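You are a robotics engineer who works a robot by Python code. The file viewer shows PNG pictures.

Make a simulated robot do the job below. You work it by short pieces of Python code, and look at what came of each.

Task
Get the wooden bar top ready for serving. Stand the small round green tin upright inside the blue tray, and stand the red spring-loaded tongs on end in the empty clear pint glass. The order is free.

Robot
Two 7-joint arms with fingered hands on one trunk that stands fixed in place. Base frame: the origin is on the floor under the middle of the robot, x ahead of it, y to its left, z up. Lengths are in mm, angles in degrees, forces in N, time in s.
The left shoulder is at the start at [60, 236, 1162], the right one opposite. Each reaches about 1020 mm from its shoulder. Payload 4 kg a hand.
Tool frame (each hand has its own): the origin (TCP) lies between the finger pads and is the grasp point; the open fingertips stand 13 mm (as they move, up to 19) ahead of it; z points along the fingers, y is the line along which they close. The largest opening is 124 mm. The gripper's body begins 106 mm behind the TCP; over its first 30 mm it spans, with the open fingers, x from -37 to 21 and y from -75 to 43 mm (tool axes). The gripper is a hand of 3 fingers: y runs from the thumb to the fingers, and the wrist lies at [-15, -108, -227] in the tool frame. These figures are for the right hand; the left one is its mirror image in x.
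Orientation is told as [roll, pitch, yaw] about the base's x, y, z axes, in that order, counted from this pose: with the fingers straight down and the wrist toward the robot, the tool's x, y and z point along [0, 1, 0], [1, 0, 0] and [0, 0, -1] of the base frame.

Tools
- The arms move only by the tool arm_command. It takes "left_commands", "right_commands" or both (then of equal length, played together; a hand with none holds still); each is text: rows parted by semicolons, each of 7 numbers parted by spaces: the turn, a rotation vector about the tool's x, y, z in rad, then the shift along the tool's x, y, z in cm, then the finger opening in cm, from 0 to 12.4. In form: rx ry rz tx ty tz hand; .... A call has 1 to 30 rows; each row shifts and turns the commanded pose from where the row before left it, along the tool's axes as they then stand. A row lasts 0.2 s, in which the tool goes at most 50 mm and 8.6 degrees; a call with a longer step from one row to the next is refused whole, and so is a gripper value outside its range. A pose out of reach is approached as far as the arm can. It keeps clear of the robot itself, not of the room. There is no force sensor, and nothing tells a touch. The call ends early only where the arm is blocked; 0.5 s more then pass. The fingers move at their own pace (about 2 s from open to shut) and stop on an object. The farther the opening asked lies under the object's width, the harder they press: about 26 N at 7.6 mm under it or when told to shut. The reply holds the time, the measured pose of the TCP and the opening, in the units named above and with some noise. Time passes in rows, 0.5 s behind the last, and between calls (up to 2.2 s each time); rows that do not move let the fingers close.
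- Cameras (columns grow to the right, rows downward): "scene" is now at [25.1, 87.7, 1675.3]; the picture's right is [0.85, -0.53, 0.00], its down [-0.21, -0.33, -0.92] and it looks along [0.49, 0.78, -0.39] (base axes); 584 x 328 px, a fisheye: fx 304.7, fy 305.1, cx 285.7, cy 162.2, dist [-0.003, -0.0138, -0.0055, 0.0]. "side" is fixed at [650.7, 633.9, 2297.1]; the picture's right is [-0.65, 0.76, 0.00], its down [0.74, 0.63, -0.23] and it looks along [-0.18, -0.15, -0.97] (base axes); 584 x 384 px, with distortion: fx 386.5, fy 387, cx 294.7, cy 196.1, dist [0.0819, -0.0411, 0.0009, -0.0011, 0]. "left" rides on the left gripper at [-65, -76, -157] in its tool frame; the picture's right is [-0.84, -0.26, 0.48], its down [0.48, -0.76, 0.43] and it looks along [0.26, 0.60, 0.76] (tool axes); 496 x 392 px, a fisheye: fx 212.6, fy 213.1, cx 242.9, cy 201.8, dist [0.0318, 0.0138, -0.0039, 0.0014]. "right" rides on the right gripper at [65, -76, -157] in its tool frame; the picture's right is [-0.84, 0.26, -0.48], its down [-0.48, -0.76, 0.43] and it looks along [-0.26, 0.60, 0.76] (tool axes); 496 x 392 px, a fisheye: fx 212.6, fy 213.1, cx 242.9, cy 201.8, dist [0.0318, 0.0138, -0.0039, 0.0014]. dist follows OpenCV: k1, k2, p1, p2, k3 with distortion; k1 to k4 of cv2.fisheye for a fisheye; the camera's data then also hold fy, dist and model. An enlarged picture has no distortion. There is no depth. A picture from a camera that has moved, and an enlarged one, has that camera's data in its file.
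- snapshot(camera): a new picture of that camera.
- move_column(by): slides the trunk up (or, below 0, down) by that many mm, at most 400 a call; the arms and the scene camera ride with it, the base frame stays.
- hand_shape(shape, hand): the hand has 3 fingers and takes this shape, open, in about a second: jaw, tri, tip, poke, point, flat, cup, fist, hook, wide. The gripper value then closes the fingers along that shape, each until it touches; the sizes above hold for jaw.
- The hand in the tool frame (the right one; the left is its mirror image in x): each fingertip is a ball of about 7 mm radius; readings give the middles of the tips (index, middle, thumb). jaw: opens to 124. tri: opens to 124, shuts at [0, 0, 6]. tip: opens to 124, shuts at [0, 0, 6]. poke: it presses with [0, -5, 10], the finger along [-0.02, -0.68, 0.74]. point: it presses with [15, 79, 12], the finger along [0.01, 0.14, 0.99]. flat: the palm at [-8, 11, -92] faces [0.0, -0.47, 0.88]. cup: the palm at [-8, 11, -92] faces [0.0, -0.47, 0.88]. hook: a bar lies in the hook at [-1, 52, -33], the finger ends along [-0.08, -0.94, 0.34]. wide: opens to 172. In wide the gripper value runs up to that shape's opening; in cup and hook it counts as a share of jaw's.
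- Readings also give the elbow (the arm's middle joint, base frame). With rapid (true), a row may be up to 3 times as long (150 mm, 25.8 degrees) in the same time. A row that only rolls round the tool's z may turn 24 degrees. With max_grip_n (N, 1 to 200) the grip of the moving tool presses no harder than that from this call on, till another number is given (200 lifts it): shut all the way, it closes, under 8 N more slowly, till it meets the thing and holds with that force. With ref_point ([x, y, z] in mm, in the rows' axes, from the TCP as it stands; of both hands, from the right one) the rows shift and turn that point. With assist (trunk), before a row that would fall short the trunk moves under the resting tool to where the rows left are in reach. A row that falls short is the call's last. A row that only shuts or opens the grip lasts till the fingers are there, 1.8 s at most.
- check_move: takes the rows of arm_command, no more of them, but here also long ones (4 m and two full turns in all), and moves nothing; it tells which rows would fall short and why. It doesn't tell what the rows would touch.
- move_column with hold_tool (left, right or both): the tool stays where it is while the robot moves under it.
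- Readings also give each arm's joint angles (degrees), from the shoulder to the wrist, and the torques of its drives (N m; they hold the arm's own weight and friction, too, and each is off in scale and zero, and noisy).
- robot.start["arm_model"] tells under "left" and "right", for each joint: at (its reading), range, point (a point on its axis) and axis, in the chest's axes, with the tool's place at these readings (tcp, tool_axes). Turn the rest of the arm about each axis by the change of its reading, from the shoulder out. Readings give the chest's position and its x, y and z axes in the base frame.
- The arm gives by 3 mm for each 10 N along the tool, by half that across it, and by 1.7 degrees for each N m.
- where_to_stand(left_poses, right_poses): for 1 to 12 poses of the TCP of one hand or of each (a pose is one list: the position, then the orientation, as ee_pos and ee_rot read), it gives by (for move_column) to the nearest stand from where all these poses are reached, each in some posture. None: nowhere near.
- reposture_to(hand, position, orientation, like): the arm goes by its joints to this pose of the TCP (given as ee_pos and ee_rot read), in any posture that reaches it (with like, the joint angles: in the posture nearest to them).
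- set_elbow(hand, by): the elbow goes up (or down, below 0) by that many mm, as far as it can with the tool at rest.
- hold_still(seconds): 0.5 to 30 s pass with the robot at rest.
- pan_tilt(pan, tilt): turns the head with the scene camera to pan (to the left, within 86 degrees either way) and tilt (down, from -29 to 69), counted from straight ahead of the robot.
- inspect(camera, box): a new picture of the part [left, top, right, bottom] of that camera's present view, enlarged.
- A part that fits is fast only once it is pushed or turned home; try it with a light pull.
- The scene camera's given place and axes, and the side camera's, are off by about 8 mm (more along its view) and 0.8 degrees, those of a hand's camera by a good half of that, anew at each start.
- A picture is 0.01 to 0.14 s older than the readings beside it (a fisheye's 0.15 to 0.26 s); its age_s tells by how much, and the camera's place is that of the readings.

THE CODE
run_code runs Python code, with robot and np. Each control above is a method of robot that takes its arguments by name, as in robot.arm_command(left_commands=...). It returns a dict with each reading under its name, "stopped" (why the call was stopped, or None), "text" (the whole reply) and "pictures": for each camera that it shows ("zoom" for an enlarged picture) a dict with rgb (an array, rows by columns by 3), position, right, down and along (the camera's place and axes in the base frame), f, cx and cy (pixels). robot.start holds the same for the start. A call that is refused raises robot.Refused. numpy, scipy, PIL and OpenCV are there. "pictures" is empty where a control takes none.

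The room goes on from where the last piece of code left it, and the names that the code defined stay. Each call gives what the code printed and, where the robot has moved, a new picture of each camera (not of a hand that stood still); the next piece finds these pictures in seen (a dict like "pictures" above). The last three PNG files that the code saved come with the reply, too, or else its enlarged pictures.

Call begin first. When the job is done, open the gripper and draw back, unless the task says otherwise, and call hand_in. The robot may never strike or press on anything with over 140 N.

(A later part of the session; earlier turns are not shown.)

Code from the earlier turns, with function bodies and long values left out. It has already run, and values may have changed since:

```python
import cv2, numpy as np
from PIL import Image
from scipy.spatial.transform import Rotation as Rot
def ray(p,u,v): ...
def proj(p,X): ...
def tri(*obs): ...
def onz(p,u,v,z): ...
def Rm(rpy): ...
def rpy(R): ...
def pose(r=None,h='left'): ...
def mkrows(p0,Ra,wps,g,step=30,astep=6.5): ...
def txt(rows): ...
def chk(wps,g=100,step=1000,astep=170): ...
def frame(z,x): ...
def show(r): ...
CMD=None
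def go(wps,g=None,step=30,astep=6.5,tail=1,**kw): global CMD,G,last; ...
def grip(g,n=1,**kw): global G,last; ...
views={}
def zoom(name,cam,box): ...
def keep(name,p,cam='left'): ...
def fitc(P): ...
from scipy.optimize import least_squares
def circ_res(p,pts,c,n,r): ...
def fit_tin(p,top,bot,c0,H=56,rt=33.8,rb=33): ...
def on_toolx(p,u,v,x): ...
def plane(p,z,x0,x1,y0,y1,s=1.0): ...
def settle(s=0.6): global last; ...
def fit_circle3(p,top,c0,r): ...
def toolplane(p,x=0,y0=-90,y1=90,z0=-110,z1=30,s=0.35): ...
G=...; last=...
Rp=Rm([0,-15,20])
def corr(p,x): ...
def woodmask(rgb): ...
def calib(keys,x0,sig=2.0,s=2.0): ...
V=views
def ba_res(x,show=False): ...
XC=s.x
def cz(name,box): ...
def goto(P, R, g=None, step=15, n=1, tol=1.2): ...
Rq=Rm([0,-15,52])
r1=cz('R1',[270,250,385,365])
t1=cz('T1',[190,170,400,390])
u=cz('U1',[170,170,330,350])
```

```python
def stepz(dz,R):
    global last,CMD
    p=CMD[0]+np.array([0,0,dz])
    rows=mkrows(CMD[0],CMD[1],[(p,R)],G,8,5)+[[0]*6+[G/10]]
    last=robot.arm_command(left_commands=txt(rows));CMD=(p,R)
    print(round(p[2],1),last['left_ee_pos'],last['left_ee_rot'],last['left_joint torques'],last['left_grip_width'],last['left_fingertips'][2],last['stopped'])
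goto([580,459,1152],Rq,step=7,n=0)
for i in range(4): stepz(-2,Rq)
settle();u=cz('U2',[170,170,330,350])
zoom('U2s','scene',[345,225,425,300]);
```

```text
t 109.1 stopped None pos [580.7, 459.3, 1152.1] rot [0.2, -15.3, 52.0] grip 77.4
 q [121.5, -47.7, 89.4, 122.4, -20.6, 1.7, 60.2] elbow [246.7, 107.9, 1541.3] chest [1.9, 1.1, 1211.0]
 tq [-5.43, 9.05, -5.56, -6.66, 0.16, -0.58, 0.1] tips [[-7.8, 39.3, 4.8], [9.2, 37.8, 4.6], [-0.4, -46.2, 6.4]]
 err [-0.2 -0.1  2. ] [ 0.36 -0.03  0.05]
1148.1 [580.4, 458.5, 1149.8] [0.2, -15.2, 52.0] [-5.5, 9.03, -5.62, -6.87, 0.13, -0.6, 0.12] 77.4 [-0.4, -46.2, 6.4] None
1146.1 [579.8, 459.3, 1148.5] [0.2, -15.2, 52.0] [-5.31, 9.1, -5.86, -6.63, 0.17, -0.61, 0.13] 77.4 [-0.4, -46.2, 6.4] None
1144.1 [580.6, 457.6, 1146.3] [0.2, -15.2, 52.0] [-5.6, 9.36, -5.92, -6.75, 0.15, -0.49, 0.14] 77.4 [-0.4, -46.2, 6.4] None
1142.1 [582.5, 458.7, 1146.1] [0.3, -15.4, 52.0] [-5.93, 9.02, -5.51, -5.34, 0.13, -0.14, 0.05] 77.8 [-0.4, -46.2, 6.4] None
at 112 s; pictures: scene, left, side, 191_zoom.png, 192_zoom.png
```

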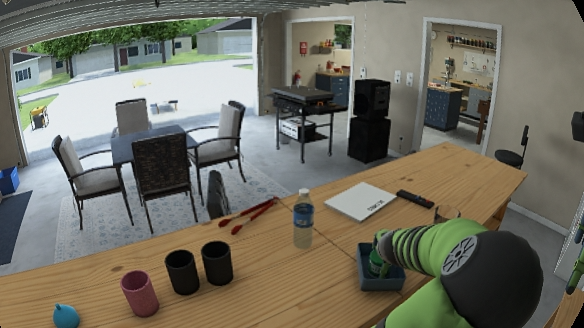

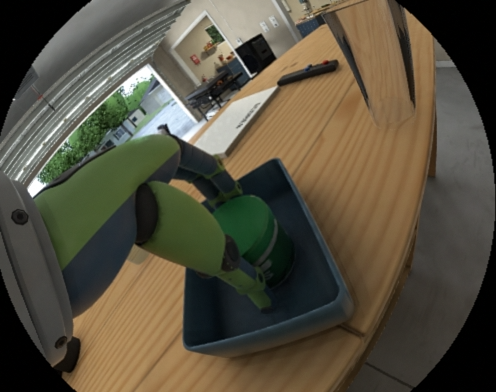

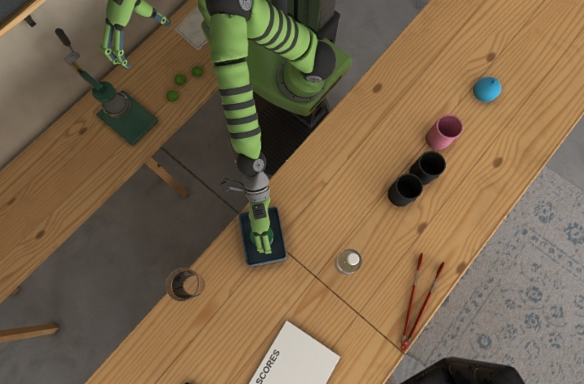

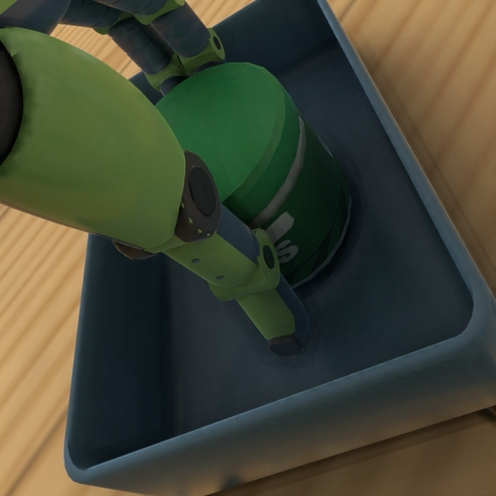

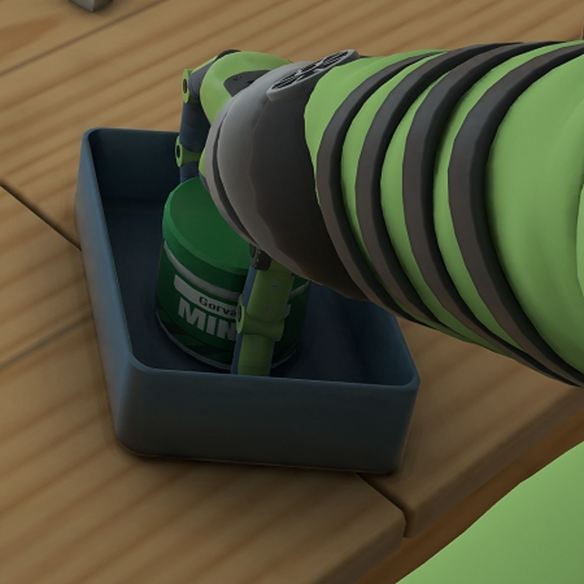

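```python
stepz(1,Rq)
grip(84,n=2);grip(92,n=2);settle()
cz('U3',[170,170,330,350]);
go([(CMD[0]+np.array([0,0,25.]),Rq)],step=8)
go([(CMD[0]+np.array([0,0,70.]),Rq)],step=14);settle()
cz('U4',[190,170,400,390]);
```

```text
1143.1 [582.3, 458.2, 1146.0] [0.3, -15.4, 52.0] [-6.17, 10.3, -5.84, -6.04, 0.07, -0.26, 0.06] 77.9 [-1.1, -46.8, 5.9] None
t 114.3 stopped None pos [580.0, 458.9, 1145.8] rot [0.2, -15.2, 52.2] grip 77.9
 q [122.2, -48.4, 89.9, 122.7, -20.1, 0.8, 60.4] elbow [252.2, 104.9, 1540.4] chest [1.9, 1.1, 1211.0]
 tq [-6.03, 9.75, -5.95, -6.68, 0.06, -0.41, 0.09] tips [[-8.1, 43.2, 5.0], [9.0, 41.7, 4.8], [0.1, -51.7, 4.7]]
t 116.0 stopped None pos [580.0, 458.9, 1145.8] rot [0.2, -15.1, 52.2] grip 92.8
 q [122.2, -48.4, 89.9, 122.7, -20.1, 0.9, 60.4] elbow [252.2, 104.9, 1540.4] chest [1.9, 1.1, 1211.0]
 tq [-5.9, 9.75, -5.74, -6.6, 0.1, -0.48, 0.1] tips [[-7.8, 53.0, 5.5], [9.7, 52.9, 4.7], [-0.1, -54.4, 4.5]]
t 117.9 stopped None pos [581.2, 457.8, 1169.7] rot [0.3, -15.2, 52.0] grip 92.0
 q [119.4, -45.9, 87.8, 121.2, -20.9, 4.5, 58.9] elbow [235.7, 115.8, 1551.7] chest [1.8, 1.1, 1211.0]
 tq [-6.04, 9.18, -5.58, -7.33, 0.02, -0.41, 0.07] tips [[-7.8, 53.0, 5.5], [9.7, 52.9, 4.7], [0.2, -54.7, 3.7]]
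 err [ 0.3 -1.6  1.6] [0.34 0.11 0.08]
t 119.3 stopped None pos [580.1, 457.7, 1239.1] rot [0.1, -15.1, 52.1] grip 92.0
 q [111.5, -38.8, 82.6, 116.1, -26.1, 15.1, 57.9] elbow [186.6, 142.3, 1580.8] chest [0.8, -0.4, 1211.2]
 tq [-4.88, 6.03, -4.36, -8.29, -0.12, -0.43, 0.04] tips [[-7.8, 53.0, 5.5], [9.7, 52.9, 4.7], [0.2, -54.7, 3.7]]
 err [-0.8 -1.7  1. ] [0.14 0.01 0.13]
at 120 s; pictures: scene, left, side, 198_zoom.png, 202_zoom.png
```

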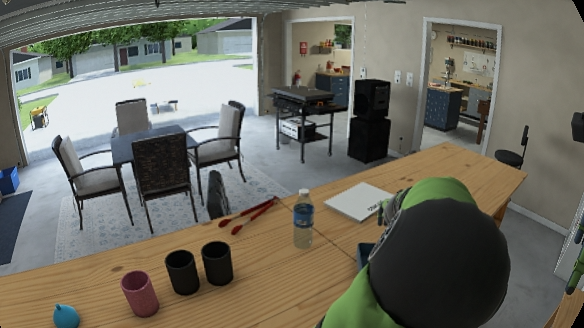

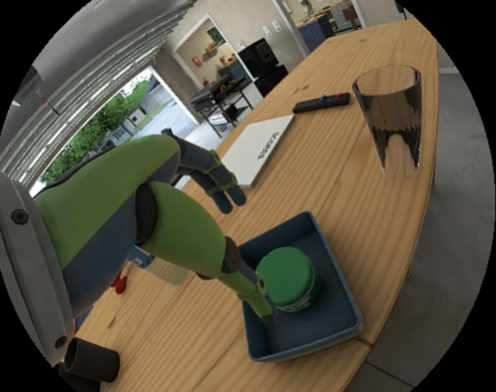

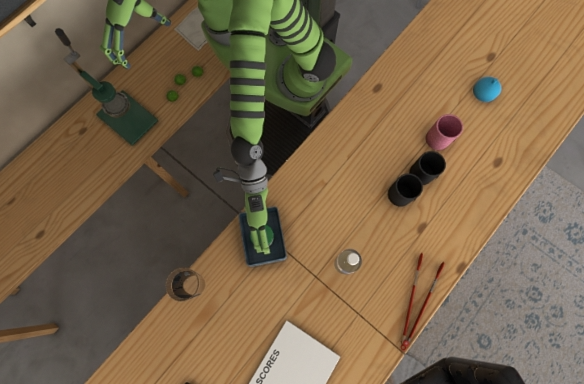

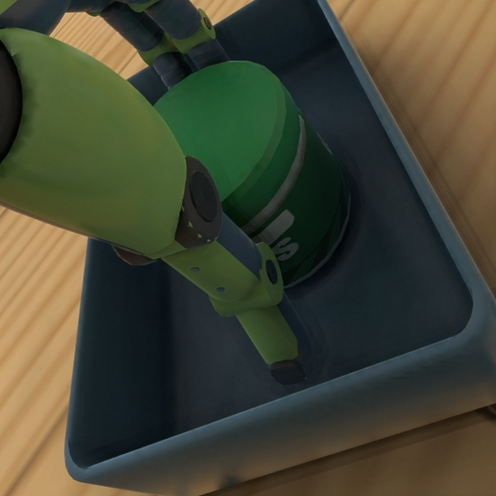

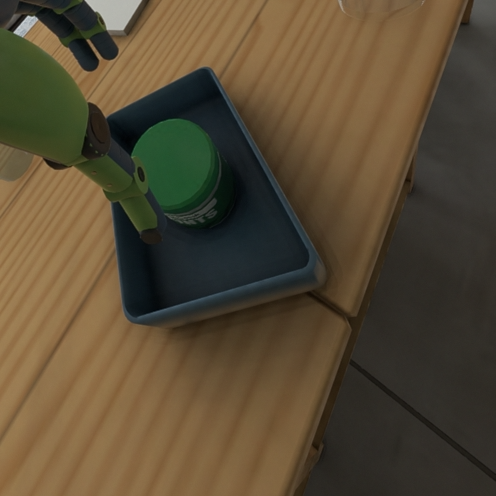

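```python
cz('W1',[340,50,440,190]);
go([([580,457,1430],Rq)],step=25)
go([([740,450,1450],Rm([0,-5,20]))],step=30);settle()
w=corr(keep('W',robot.snapshot(camera='left')['pictures']['left']),XC)
uv=proj(w,[[823,408,1257],[823,408,1110]]);print(uv)
c=uv.mean(0);cz('W2',[int(c[0]-60),int(c[1]-60),int(c[0]+60),int(c[1]+60)]);
```

```text
t 122.1 stopped None pos [580.3, 456.0, 1432.1] rot [0.1, -15.1, 52.1] grip 92.0
 q [97.6, -28.4, 74.3, 93.0, -25.0, 43.8, 44.5] elbow [119.6, 195.6, 1604.3] chest [0.8, -0.3, 1211.2]
 tq [-4.71, -0.49, -2.06, -9.05, -0.36, -0.73, 0.11] tips [[-7.8, 53.0, 5.5], [9.7, 52.9, 4.7], [0.2, -54.7, 3.7]]
 err [ 0.3 -1.   2.1] [0.14 0.01 0.13]
t 127.7 stopped None pos [739.5, 448.8, 1450.4] rot [0.1, -4.9, 20.0] grip 92.0
 q [21.1, 30.0, 42.2, 45.4, -57.5, 72.9, 21.0] elbow [276.1, 400.1, 1500.3] chest [2.3, 0.3, 1212.2]
 tq [-6.76, -23.29, 4.87, -5.65, -0.08, -0.8, 0.1] tips [[-7.8, 53.0, 5.5], [9.7, 52.9, 4.7], [0.2, -54.7, 3.7]]
 err [-0.5 -1.2  0.4] [0.06 0.13 0.01]
[[327.01 234.56]
 [338.38 258.  ]]
at 128 s; pictures: scene, left, side, 204_zoom.png, 209_zoom.png
```

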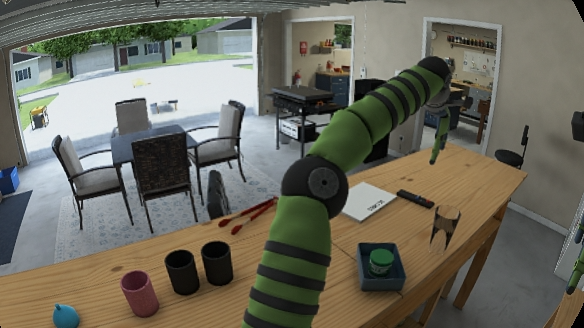

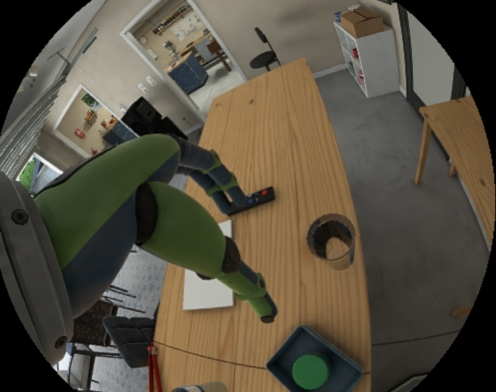

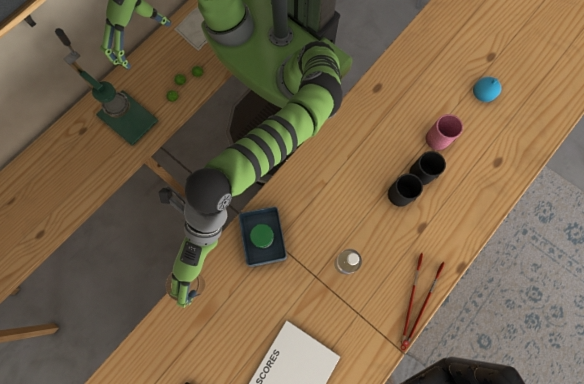

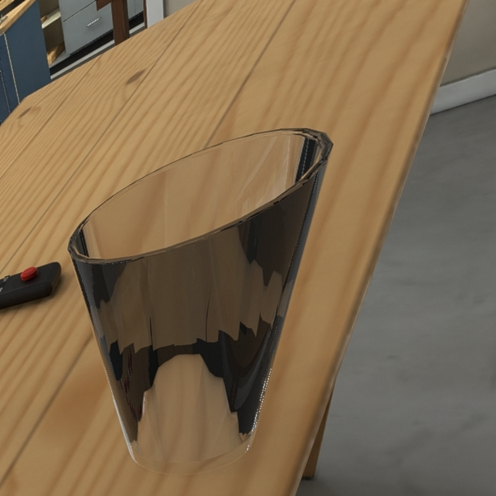

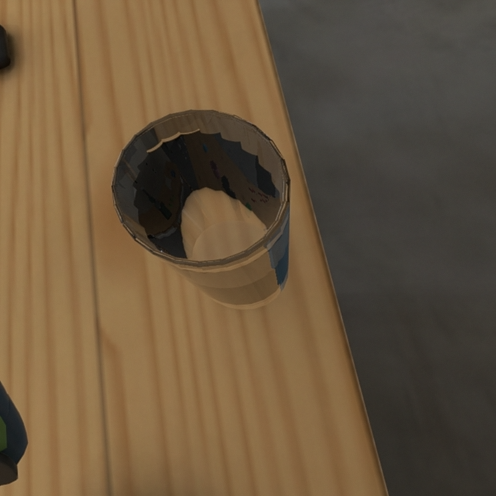

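```python
GL={'W2':[(112,188),(122,150),(152,122),(195,110),(240,117),(275,145),(291,185),(286,220),(262,250),(225,265),(185,267),(150,252),(122,222)],
'W1':[(68,248),(80,221),(130,184),(200,150),(260,132),(303,128),(325,133),(333,146),(323,168),(285,198),(230,228),(160,254),(105,264),(78,260)],
'R2':[(63,215),(73,185),(110,156),(165,136),(228,129),(285,139),(322,160),(337,190),(326,222),(292,250),(235,271),(172,277),(112,268),(77,244)]}
def f(x): return np.concatenate([circ_res(corr(V[k],XC),p_,x[:3],np.array([0,0,1.]),x[3]) for k,p_ in GL.items()])
s=least_squares(f,[823,408,1257,43]);print(s.x,np.round(s.fun,1));GLASS=s.x
for k,p_ in [('W2',[(215,300),(245,308),(272,302),(287,280)]),('W1',[(133,458),(160,472),(200,473),(235,462),(250,445)]),('R2',[(140,418),(180,436),(215,438),(250,428),(268,408)])]:
    print([round(np.linalg.norm(onz(corr(V[k],XC),u,v,1111)[:2]-GLASS[:2]),1) for u,v in p_])
AM=robot.start['arm_model']['left']
def fk(q,chest=None):
    chest=np.array(last['chest position']) if chest is None else chest
    T=np.eye(4);pts=[]
    for i in range(7):
        a=np.array(AM['axis'][i]);pt=np.array(AM['point'][i])
        pts.append(T[:3,:3]@pt+T[:3,3]+chest)
        Ri=Rot.from_rotvec(a/np.linalg.norm(a)*np.radians(q[i]-AM['at'][i])).as_matrix()
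        Ti=np.eye(4);Ti[:3,:3]=Ri;Ti[:3,3]=pt-Ri@pt;T=T@Ti
    return T[:3,:3]@np.array(AM['tcp'])+T[:3,3]+chest,T[:3,:3]@np.array(AM['tool_axes']).T,np.array(pts)
p,R,J=fk(last['left_joint angles']);print(p,rpy(R),J[3],last['left_ee_pos'],last['left_elbow'])
```

```text
[ 820.51  403.78 1253.94   43.2 ] [-1.5 -1.  -0.9 -0.7  0.3  0.3  1.   1.8  1.9  0.6  0.5 -0.9 -1.8 -0.6  0.9  0.3  0.2 -0.6 -1.2 -1.  -0.3  0.9  0.9  0.9  0.7  0.5 -0.3  0.4  2.1  2.2  1.7
  1.1 -0.4 -1.  -1.1 -0.9 -0.8 -1.  -1.4 -0.8 -1.3]
[np.float64(29.6), np.float64(30.3), np.float64(32.0), np.float64(31.3)]
[np.float64(32.1), np.float64(33.9), np.float64(34.7), np.float64(34.0), np.float64(30.5)]
[np.float64(31.2), np.float64(31.3), np.float64(31.1), np.float64(30.8), np.float64(29.4)]
[ 738.19  446.13 1453.26] [ 0.16 -4.91 20.03] [ 280.35  400.59 1503.45] [739.5, 448.7, 1450.2] [276.1, 400.1, 1500.3]
at 128 s; pictures: none, as the robot has not moved
```

```python
Rt=Rm([0,-12,107])
wps=[([500,620,1470],Rm([0,-10,55])),([400,850,1400],Rt),([400,915,1300],Rt)]
chk(wps)
go(wps[:2],g=75,step=30,astep=5);settle()
y=corr(keep('Y',robot.snapshot(camera='left')['pictures']['left']),XC)
print(proj(y,[[555,970,1128],[300,890,1128]]))
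```

```text
every row is in reach
left fingertips at the last pose, as now bent (base frame): [[393.0, 968.0, 1308.0], [377.0, 963.0, 1307.0], [416.0, 866.0, 1286.0]]
t 133.3 stopped None pos [399.6, 850.3, 1400.8] rot [0.3, -12.2, 106.8] grip 76.9
 q [56.0, 14.5, 24.1, 59.1, -69.1, 78.3, 71.7] elbow [146.8, 461.5, 1531.2] chest [0.6, 2.3, 1212.7]
 tq [-4.46, -22.8, 3.17, -7.85, -0.86, -0.24, 0.12] tips [[-7.8, 45.0, 5.4], [9.4, 45.7, 5.0], [-0.4, -45.9, 5.6]]
 err [-0.4  0.3  0.8] [ 0.11  0.34 -0.14]
[[391.42 235.02]
 [275.1  296.5 ]]
at 134 s; pictures: scene, left, side
```

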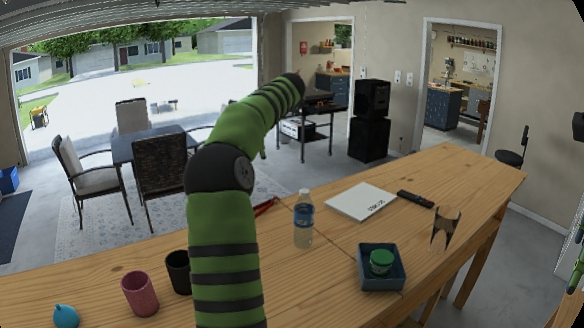

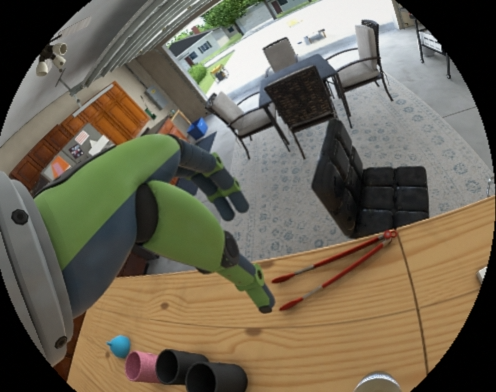

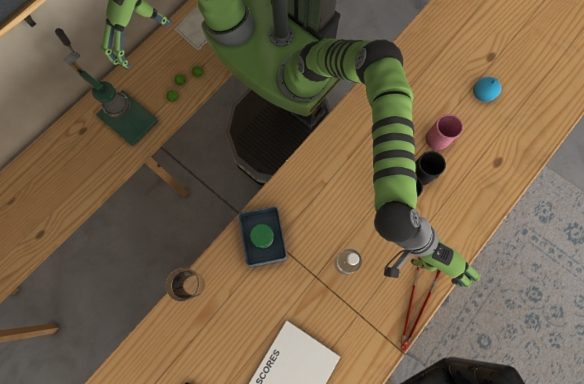

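```python
cz('Y1',[265,205,405,335]);
go([([400,915,1260],Rt)],g=75,step=22);settle()
y2=corr(keep('Y2',robot.snapshot(camera='left')['pictures']['left']),XC)
print(proj(y2,[[555,970,1128],[300,890,1128]]))
cz('Y3',[215,205,425,365]);
cz('Y4',[360,215,430,285]);
```

```text
t 136.0 stopped None pos [400.2, 913.6, 1263.5] rot [0.2, -12.3, 106.8] grip 76.9
 q [61.5, 22.3, 21.1, 65.3, -72.2, 65.1, 80.9] elbow [160.7, 502.5, 1492.6] chest [0.6, 2.3, 1212.7]
 tq [-3.93, -24.98, 2.99, -8.68, -0.78, -0.23, 0.06] tips [[-7.8, 45.0, 5.4], [9.4, 45.7, 5.0], [-0.4, -45.9, 5.6]]
 err [ 0.2 -1.4  3.5] [ 0.23  0.27 -0.16]
[[406.27 228.94]
 [234.6  315.26]]
at 137 s; pictures: scene, left, side, 216_zoom.png, 220_zoom.png, 221_zoom.png
```

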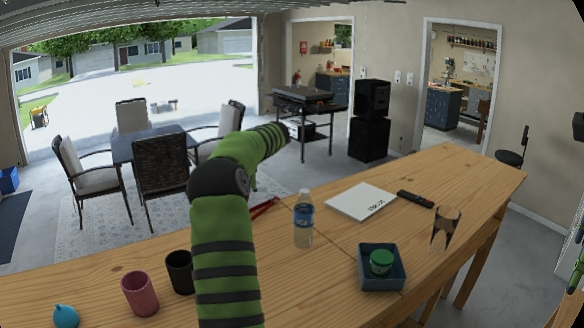

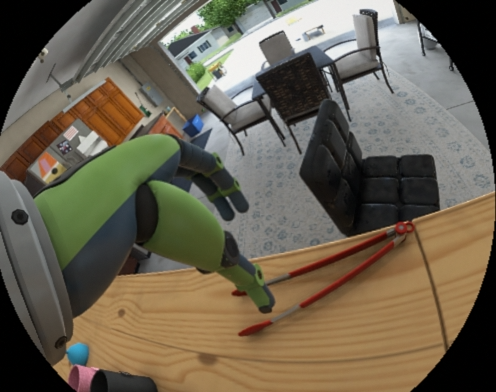

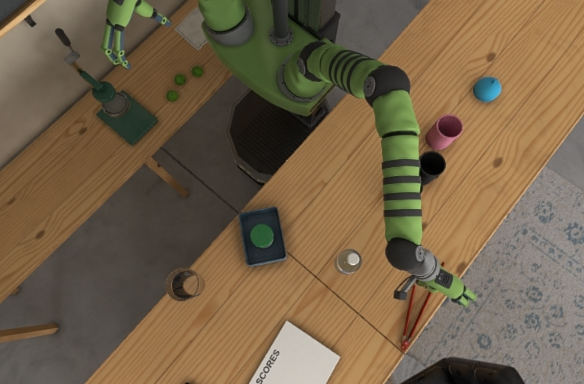

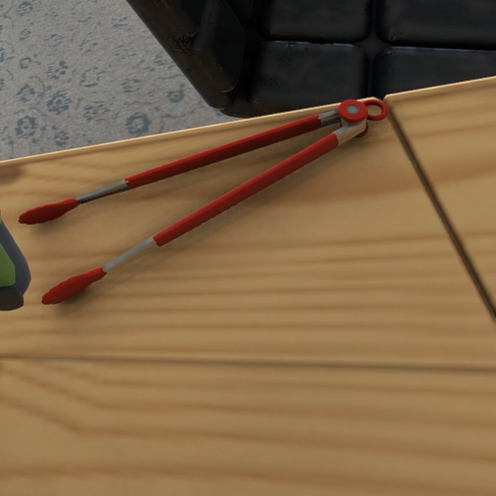

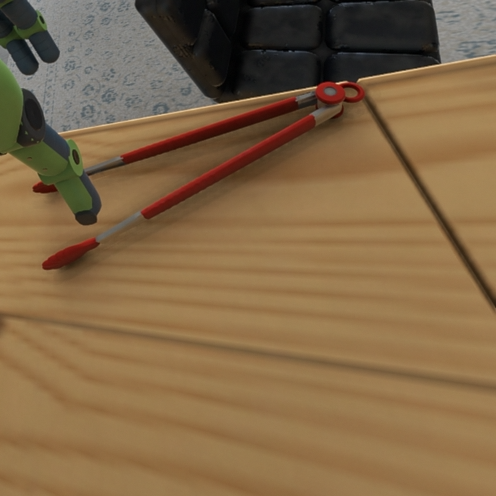

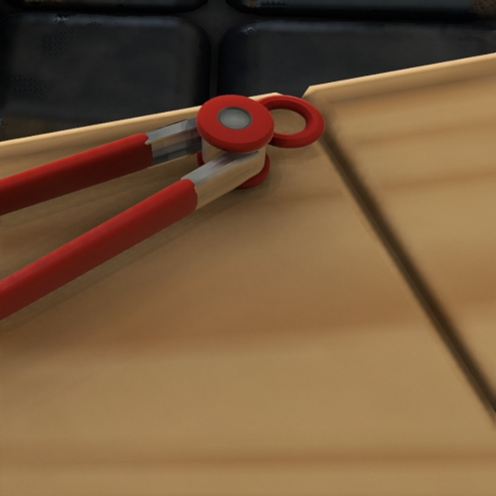

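```python
def T3(*obs): return tri(*[(corr(V[k],XC),u,v) for k,u,v in obs])
TG={'cap':T3(('Y1',352,109),('Y3',330,92),('Y4',234,118),('A1',95,63),('Z7',180,54)),
'tipN':T3(('Y1',42,301),('Y3',42,266),('A1',172,381),('Z7',255,222)),
'tipF':T3(('Y1',19,220),('Y3',33,190),('Z7',216,261)),
'slN':T3(('Y1',154,238),('Y3',141,212),('A1',140,240),('Z7',224,146)),
'slF':T3(('Y1',126,181),('Y3',120,157),('A1',86,256),('Z7',195,172))}
for k,v in TG.items(): print(k,v)
y4=corr(V['Y4'],XC);y3=corr(V['Y3'],XC)
print('ring',onz(y4,290,121,1124),onz(y4,325,124,1124),'slN0',onz(y4,188,181,1133),'slF0',onz(y4,145,135,1133))
print('edge',onz(y3,220,103,1110),onz(y3,100,126,1110))
print('stool',T3(('Y',312,190),('Y2',300,170)),T3(('Y',337,121),('Y2',329,99)))
Image.fromarray(np.concatenate([plane(y3,1128,270,600,830,1010,0.4),plane(corr(V['Y1'],XC),1128,270,600,830,1010,0.4)],0)).save('a.png')
Image.fromarray(V['O3']['rgb']).save('b.png')
Image.fromarray(plane(corr(V['O2'],XC),1128,270,600,830,1010,0.4)).save('c.png')
```

```text
cap (array([ 548.3 ,  970.35, 1134.16]), array([1.25, 0.68, 1.05, 1.34, 1.6 ]))
tipN (array([ 308.97,  859.74, 1123.7 ]), array([1.39, 2.38, 2.45, 1.39]))
tipF (array([ 287.66,  924.99, 1121.6 ]), array([1.09, 1.58, 2.28]))
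slN (array([ 401.42,  898.92, 1127.57]), array([0.85, 1.42, 0.57, 1.64]))
slF (array([ 386.57,  943.85, 1130.05]), array([0.71, 1.19, 2.3 , 1.  ]))
ring [ 560.98  972.87 1124.  ] [ 567.35  970.31 1124.  ] slN0 [ 531.89  955.92 1133.  ] slF0 [ 527.4   971.51 1133.  ]
edge [ 476.15  990.77 1110.  ] [ 356.84  989.62 1110.  ]
stool (array([ 403.16, 1182.82, 1094.82]), array([5.66, 5.66])) (array([ 546.03, 1549.49, 1042.23]), array([2.27, 2.27]))
at 137 s; pictures: a.png, b.png, c.png
```

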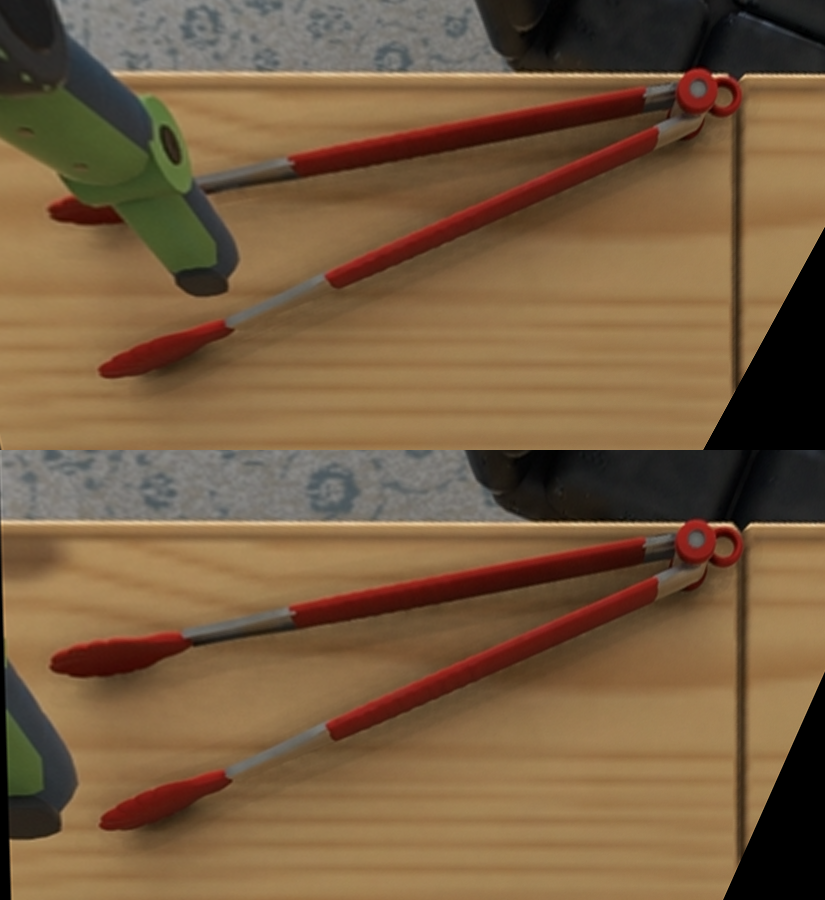

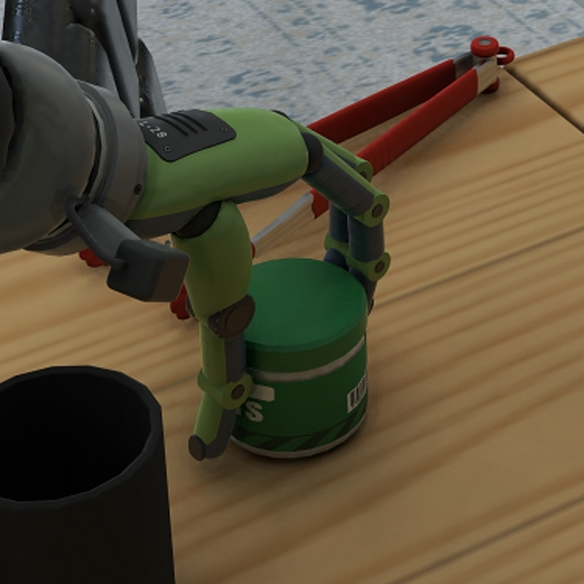

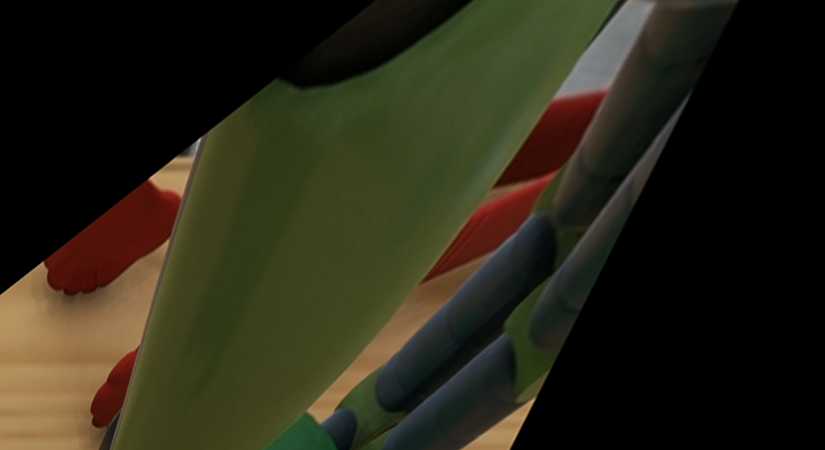

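```python
dT=np.array([-0.9547,-0.2975,0]);GP=np.array([548.3,970.3,0])+146*dT;print(GP)
Rs=Rm([0,-2,107.3])
def Rg(a,lean=0):
    a=np.radians(a);l=np.radians(lean);h=np.array([np.cos(a),np.sin(a),0]);up=np.array([0,0,1.])
    return frame(h*np.cos(l)-up*np.sin(l),up*np.cos(l)+h*np.sin(l))
def slerp(Ra,Rb,t): return Ra@Rot.from_rotvec(t*Rot.from_matrix(Ra.T@Rb).as_rotvec()).as_matrix()
base=[(GP+[0,0,1200],Rs),(GP+[0,0,1126],Rs),(GP+[0,0,1200],Rs),([400,850,1400],Rs)]
for a in [30,40,50]:
    print(a,np.degrees(np.linalg.norm(Rot.from_matrix(Rs.T@Rg(a)).as_rotvec())))
    chk(base+[([480,720,1520],slerp(Rs,Rg(a),.25)),([620,600,1560],slerp(Rs,Rg(a),.6)),([780,440,1520],Rg(a)),([820,404,1460],Rg(a)),([820,404,1288],Rg(a)),([840,420,1286],Rg(a,9)),([780,370,1300],Rg(a,9))],g=20)
```

```text
[408.91 926.87   0.  ]
30 169.61982587440227
every row is in reach
left fingertips at the last pose, as now bent (base frame): [[806.0, 334.0, 1294.0], [808.0, 335.0, 1311.0], [762.0, 414.0, 1301.0]]
40 162.60263663685345
every row is in reach
left fingertips at the last pose, as now bent (base frame): [[812.0, 339.0, 1294.0], [814.0, 341.0, 1311.0], [755.0, 410.0, 1301.0]]
50 155.65391973356532
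every row is in reach
left fingertips at the last pose, as now bent (base frame): [[817.0, 345.0, 1294.0], [819.0, 347.0, 1311.0], [749.0, 405.0, 1301.0]]
at 137 s; pictures: scene, side
```

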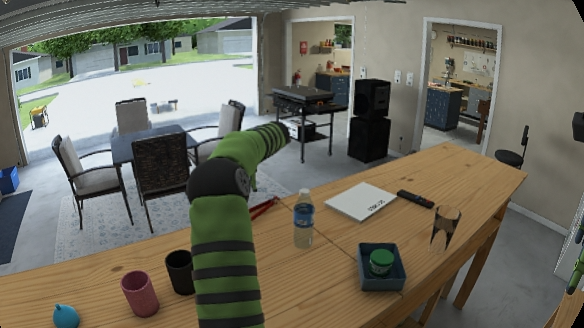

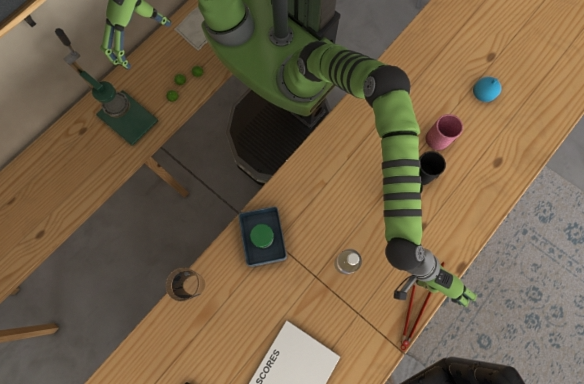

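```python
goto(GP+[0,0,1200],Rs,g=85,step=18,n=0)
goto(GP+[0,0,1160],Rs,step=12);settle()
p,R,J=fk(last['left_joint angles']);print(J[3],J[5],J[6])
def segd(a,b,c): t=np.clip((c-a)@(b-a)/((b-a)@(b-a)),0,1);return np.linalg.norm(a+t*(b-a)-c)
print('bottle top to forearm axis',segd(J[3],J[5],np.array([490,707,1305.])))
cz('Z1',[150,150,420,370]);
zoom('Z1s','side',[380,240,480,355]);
```

```text
t 138.0 stopped None pos [408.9, 926.8, 1200.8] rot [0.1, -2.2, 107.2] grip 84.2
 q [63.9, 29.9, 22.2, 57.0, -63.1, 65.3, 74.1] elbow [173.0, 534.7, 1449.8] chest [0.6, 2.5, 1212.7]
 tq [-4.18, -27.03, 3.86, -8.47, -0.55, -0.17, 0.03] tips [[-8.9, 49.5, 5.0], [9.3, 48.6, 4.3], [0.3, -49.2, 3.9]]
 err [ 0.19 -1.17  4.1 ] [ 0.16  0.15 -0.1 ]
t 139.2 stopped None pos [407.7, 928.3, 1157.7] rot [0.1, -2.2, 107.2] grip 84.2
 q [64.1, 31.0, 20.4, 61.0, -64.3, 61.3, 78.0] elbow [176.9, 540.6, 1442.0] chest [0.7, 2.7, 1212.7]
 tq [-4.24, -27.79, 3.16, -7.71, -0.61, -0.27, 0.1] tips [[-8.9, 49.5, 5.0], [9.3, 48.6, 4.3], [0.3, -49.2, 3.9]]
 err [-1.03  0.27  1.8 ] [ 0.16  0.15 -0.1 ]
t 139.7 stopped None pos [408.8, 926.8, 1160.8] rot [0.1, -2.2, 107.2] grip 84.2
 q [64.0, 30.9, 20.4, 60.9, -64.2, 61.6, 78.0] elbow [176.4, 540.1, 1442.4] chest [0.7, 2.6, 1212.7]
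 tq [-4.72, -28.19, 3.31, -8.65, -0.58, -0.12, 0.02] tips [[-8.9, 49.5, 5.0], [9.3, 48.6, 4.3], [0.3, -49.2, 3.9]]
 err [-1.14  0.2   2.6 ] [ 0.16  0.15 -0.1 ]
[ 175.67  541.13 1445.57] [ 427.55  810.74 1387.3 ] [ 414.5   853.09 1333.14]
bottle top to forearm axis 145.04074415754303
at 140 s; pictures: scene, left, side, 231_zoom.png, 232_zoom.png
```

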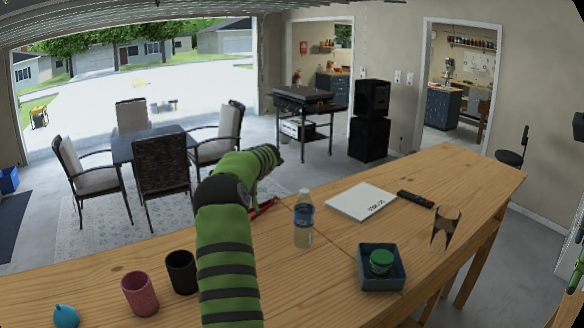

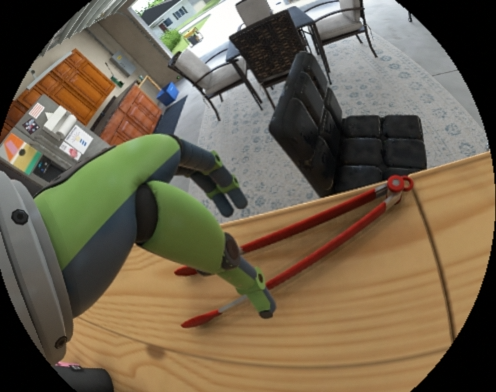

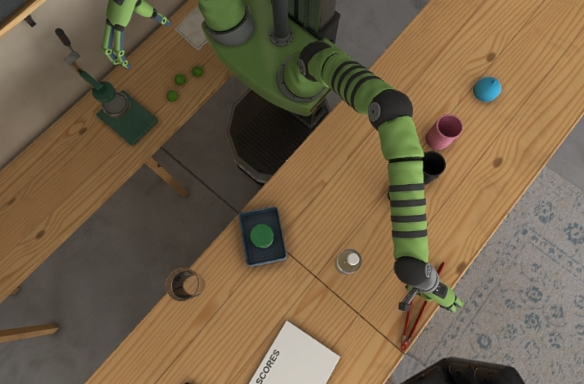

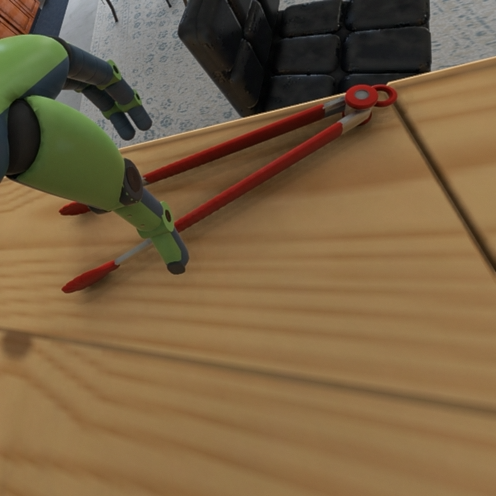

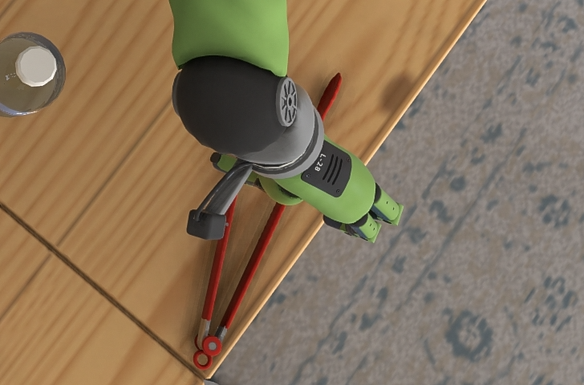

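```python
z=corr(V['Z1'],XC)
print(onz(z,361,96,1134),onz(z,62,290,1123),onz(z,60,213,1123),onz(z,143,178,1130))
print(T3(('Z1',361,96),('Y1',352,109),('Y4',234,118),('A1',95,63)),T3(('Z1',62,290),('Y1',42,301),('Y3',42,266),('A1',172,381)))
goto(GP+[0,0,1134],Rs,step=8,n=0)
for i in range(4): stepz(-2,Rs)
settle();cz('Z2',[170,150,330,340]);
```

```text
[ 549.07  969.07 1134.  ] [ 307.24  860.41 1123.  ] [ 287.91  924.65 1123.  ] [ 388.97  942.89 1130.  ]
(array([ 547.95,  969.43, 1135.54]), array([1.31, 1.32, 1.21, 1.22])) (array([ 308.49,  860.12, 1123.83]), array([0.45, 0.96, 1.79, 2.99]))
t 141.4 stopped None pos [408.9, 927.2, 1134.2] rot [0.1, -2.2, 107.2] grip 84.2
 q [65.4, 32.2, 21.7, 63.0, -66.7, 60.0, 80.9] elbow [172.7, 547.7, 1436.4] chest [3.1, 2.8, 1212.0]
 tq [-4.75, -27.96, 3.26, -7.82, -0.65, -0.23, 0.07] tips [[-8.9, 49.5, 5.0], [9.3, 48.6, 4.3], [0.3, -49.2, 3.9]]
 err [-0.96  0.54  3.  ] [ 0.16  0.15 -0.1 ]
1129.2 [408.8, 925.5, 1132.8] [0.0, -2.2, 107.2] [-4.5, -27.26, 3.03, -8.19, -0.67, -0.26, 0.08] 84.2 [0.3, -49.2, 3.9] None
1127.2 [409.1, 926.4, 1130.9] [0.0, -2.2, 107.2] [-4.09, -27.75, 3.22, -7.77, -0.65, -0.24, 0.1] 84.2 [0.3, -49.2, 3.9] None
1125.2 [410.1, 927.5, 1128.9] [0.1, -2.2, 107.2] [-4.51, -27.65, 3.38, -7.73, -0.65, -0.25, 0.08] 84.2 [0.3, -49.2, 3.9] None
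1123.2 [409.6, 926.5, 1127.6] [0.0, -2.2, 107.2] [-4.34, -27.5, 3.57, -7.97, -0.64, -0.21, 0.1] 84.2 [0.3, -49.2, 3.9] None
at 144 s; pictures: scene, left, side, 240_zoom.png
```

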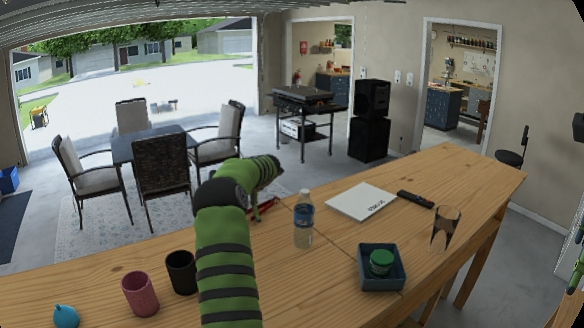

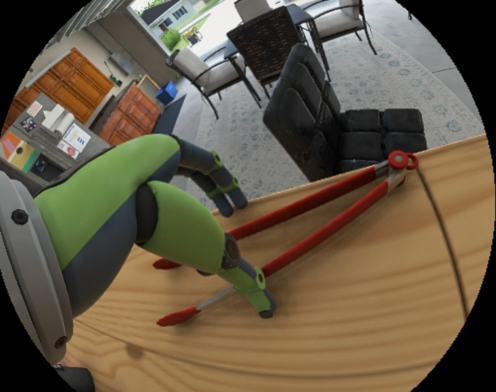

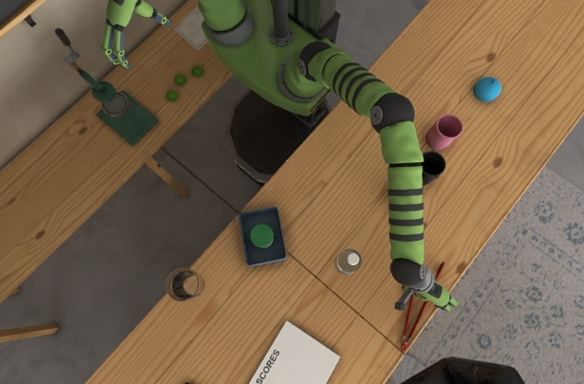

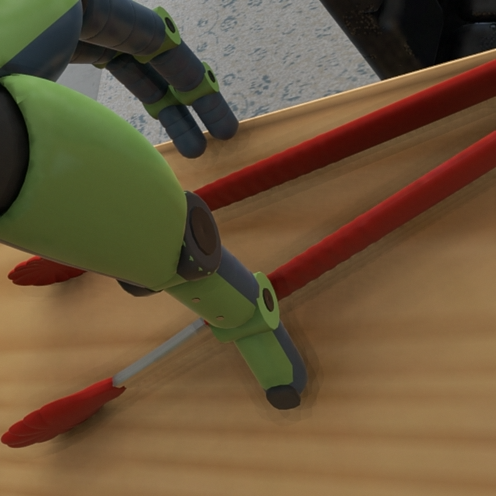

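```python
for i in range(5):
    stepz(-1.5,Rs)
    if last['left_joint torques'][5]>0.05 or last['left_joint torques'][3]>-6.6: break
```

```text
1121.7 [410.0, 926.6, 1125.6] [0.1, -2.2, 107.2] [-4.87, -27.68, 3.39, -8.56, -0.65, -0.07, -0.01] 84.2 [0.3, -49.2, 3.9] None
1120.2 [409.4, 927.1, 1124.5] [0.1, -2.2, 107.2] [-3.67, -27.59, 3.47, -7.71, -0.59, -0.21, 0.06] 84.2 [0.3, -49.2, 3.9] None
1118.7 [409.6, 926.3, 1121.2] [0.1, -2.2, 107.2] [-4.23, -27.17, 3.17, -7.67, -0.69, -0.2, 0.08] 84.2 [0.3, -49.2, 3.9] None
1117.2 [409.3, 927.3, 1121.1] [0.0, -2.2, 107.2] [-3.98, -26.44, 3.54, -7.69, -0.51, -0.24, 0.05] 84.6 [0.3, -49.2, 3.9] None
1115.7 [409.4, 926.6, 1121.9] [-0.2, -2.1, 107.2] [-4.13, -26.57, 3.24, -6.9, -0.35, -0.09, 0.03] 85.7 [-1.0, -51.1, 3.0] None
at 147 s; pictures: scene, left, side
```

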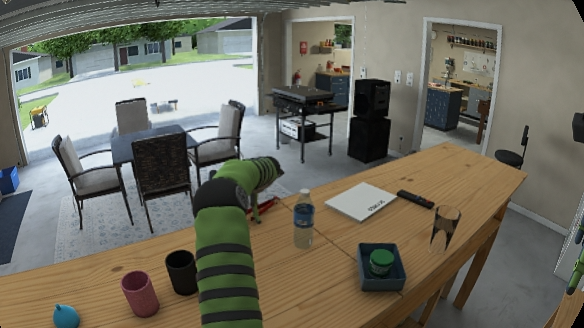

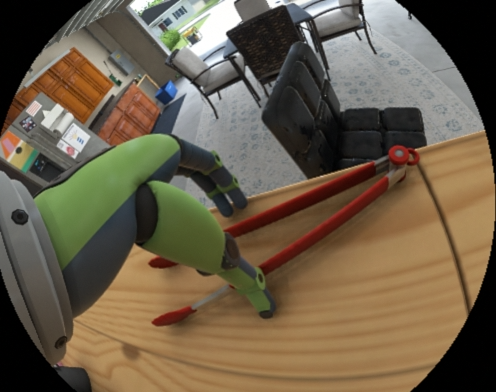

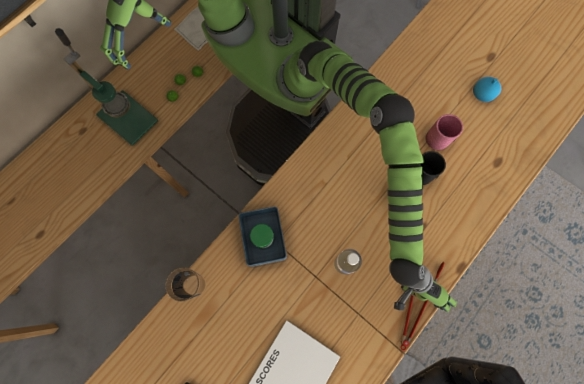

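```python
stepz(7,Rs);settle();print(last['left_ee_pos'])
for g in [60,45,30]:
    grip(g,n=2,max_grip_n=20)
settle();cz('Z3',[150,150,420,370]);
grip(0,n=3,max_grip_n=20);settle();show(last)
cz('Z4',[150,150,420,370]);cz('Z4b',[200,190,320,320]);
```

```text
1122.7 [409.7, 927.3, 1125.6] [-0.1, -2.3, 107.2] [-4.52, -27.54, 3.15, -8.78, -0.61, -0.06, 0.01] 85.9 [-1.0, -51.1, 3.0] None
[409.7, 927.2, 1125.5]
t 150.2 stopped None pos [409.5, 927.5, 1125.5] rot [0.0, -2.3, 107.2] grip 59.9
 q [65.2, 32.5, 21.0, 63.7, -66.9, 59.1, 81.8] elbow [175.3, 545.0, 1435.2] chest [3.0, 2.8, 1212.0]
 tq [-4.42, -27.89, 3.41, -8.01, -0.6, -0.16, 0.07] tips [[-8.3, 36.6, 3.7], [8.7, 37.0, 4.9], [-0.2, -38.5, 6.7]]
t 151.8 stopped None pos [408.6, 926.8, 1126.3] rot [-0.1, -2.4, 107.2] grip 25.6
 q [65.1, 32.4, 21.0, 63.7, -67.0, 59.1, 81.8] elbow [174.6, 545.9, 1435.6] chest [2.9, 2.6, 1212.1]
 tq [-4.29, -26.63, 3.58, -7.59, -0.37, -0.11, 0.02] tips [[-8.7, 20.8, 4.9], [8.7, 21.8, 4.7], [0.1, -18.3, 8.1]]
t 152.5 stopped None pos [410.3, 924.8, 1126.4] rot [-0.1, -2.3, 107.2] grip 29.8
 q [65.1, 32.4, 21.0, 63.7, -66.9, 59.2, 81.8] elbow [176.5, 545.5, 1434.4] chest [3.0, 2.3, 1212.0]
 tq [-2.73, -26.45, 2.81, -7.96, -0.72, -0.23, 0.06] tips [[-7.2, 22.8, 5.1], [9.3, 24.2, 5.6], [0.4, -21.2, 7.9]]
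t 155.2 stopped None pos [410.0, 925.2, 1126.2] rot [0.0, -2.3, 107.2] grip 12.2
 q [65.1, 32.4, 21.0, 63.7, -66.9, 59.2, 81.8] elbow [175.6, 543.8, 1436.3] chest [3.1, 2.8, 1212.0]
 tq [-4.71, -29.49, 3.87, -8.63, -0.59, -0.13, 0.07] tips [[-7.8, 11.2, 5.4], [9.9, 14.7, 4.5], [0.6, -10.3, 8.2]]
t 155.8 stopped None pos [410.1, 925.1, 1126.2] rot [0.0, -2.3, 107.2] grip 12.2
 q [65.1, 32.4, 21.0, 63.7, -66.9, 59.2, 81.8] elbow [175.6, 543.8, 1436.3] chest [3.1, 2.8, 1212.0]
 tq [-4.56, -29.06, 3.93, -8.73, -0.71, -0.18, 0.08] tips [[-7.8, 11.2, 5.4], [9.9, 14.7, 4.5], [0.6, -10.3, 8.2]]
at 156 s; pictures: scene, left, side, 254_zoom.png, 257_zoom.png, 258_zoom.png
```

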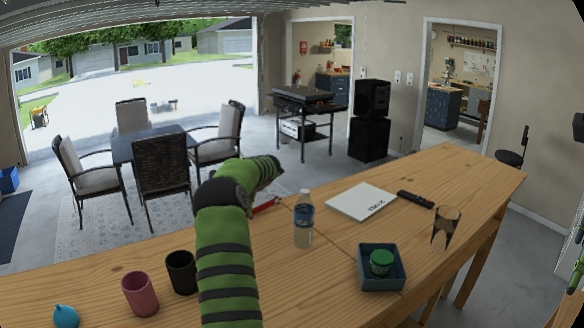

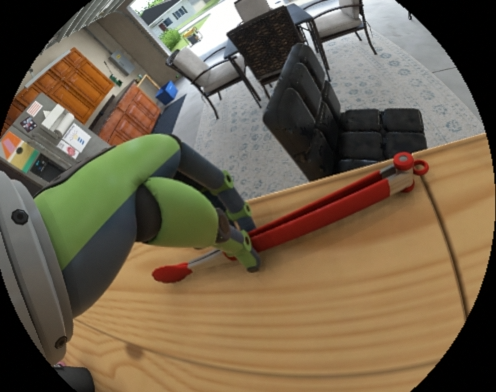

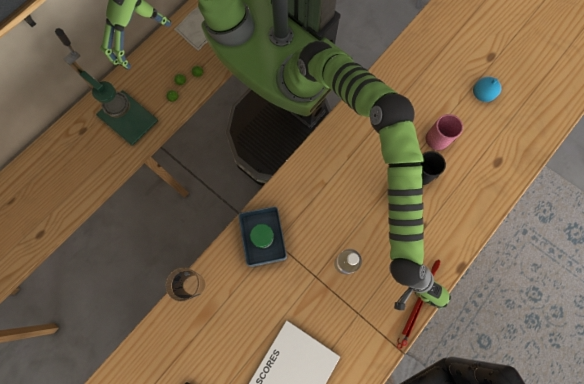

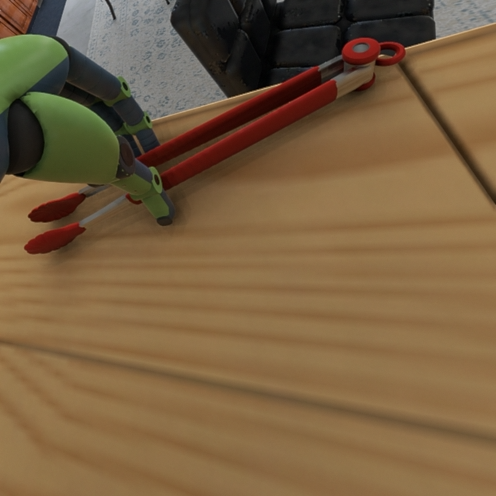

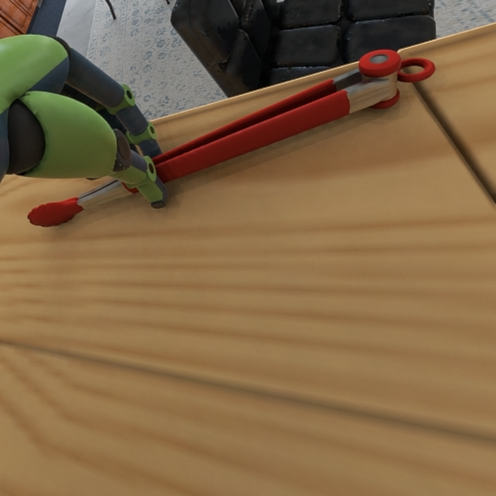

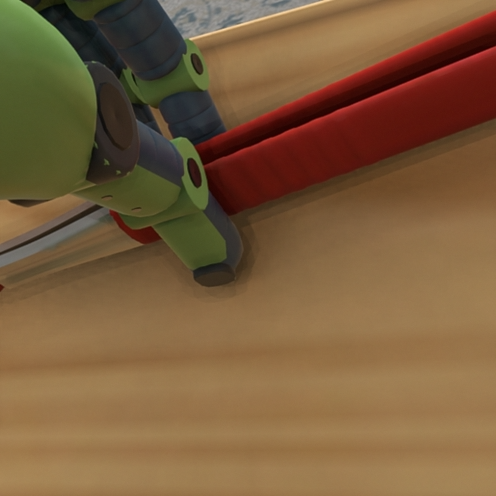

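```python
go([(CMD[0]+[0,0,8],Rs),(CMD[0]+[0,-15,18],Rs)],step=6);settle(1.5);show(last)
cz('Z5a',[150,150,420,370]);
zoom('Z5s','side',[380,240,480,355]);
Image.fromarray(np.concatenate([V['Z4']['rgb'],V['Z5a']['rgb']],1)).save('cmp.png')
Image.fromarray(V['Z5s']['rgb']).save('a.png')
```

```text
t 157.4 stopped None pos [410.3, 912.3, 1145.8] rot [0.0, -2.3, 107.2] grip 10.6
 q [64.6, 29.6, 20.9, 66.4, -66.2, 59.9, 82.4] elbow [169.5, 535.6, 1451.8] chest [3.1, 2.7, 1212.0]
 tq [-4.22, -28.61, 3.83, -8.88, -0.65, -0.12, 0.05] tips [[-7.8, 11.2, 5.4], [8.4, 13.5, 4.5], [-0.6, -10.6, 7.5]]
 err [0.44 0.64 5.1 ] [ 0.29  0.09 -0.1 ]
t 158.9 stopped None pos [410.3, 912.5, 1145.7] rot [0.0, -2.3, 107.2] grip 11.4
 q [64.6, 29.6, 20.9, 66.4, -66.2, 60.0, 82.3] elbow [169.5, 535.6, 1451.8] chest [3.1, 2.8, 1212.0]
 tq [-4.6, -28.37, 3.63, -8.6, -0.71, -0.23, 0.08] tips [[-8.3, 13.2, 4.0], [9.2, 14.2, 3.3], [-1.0, -10.1, 7.9]]
at 159 s; pictures: scene, left, side, cmp.png, a.png
```

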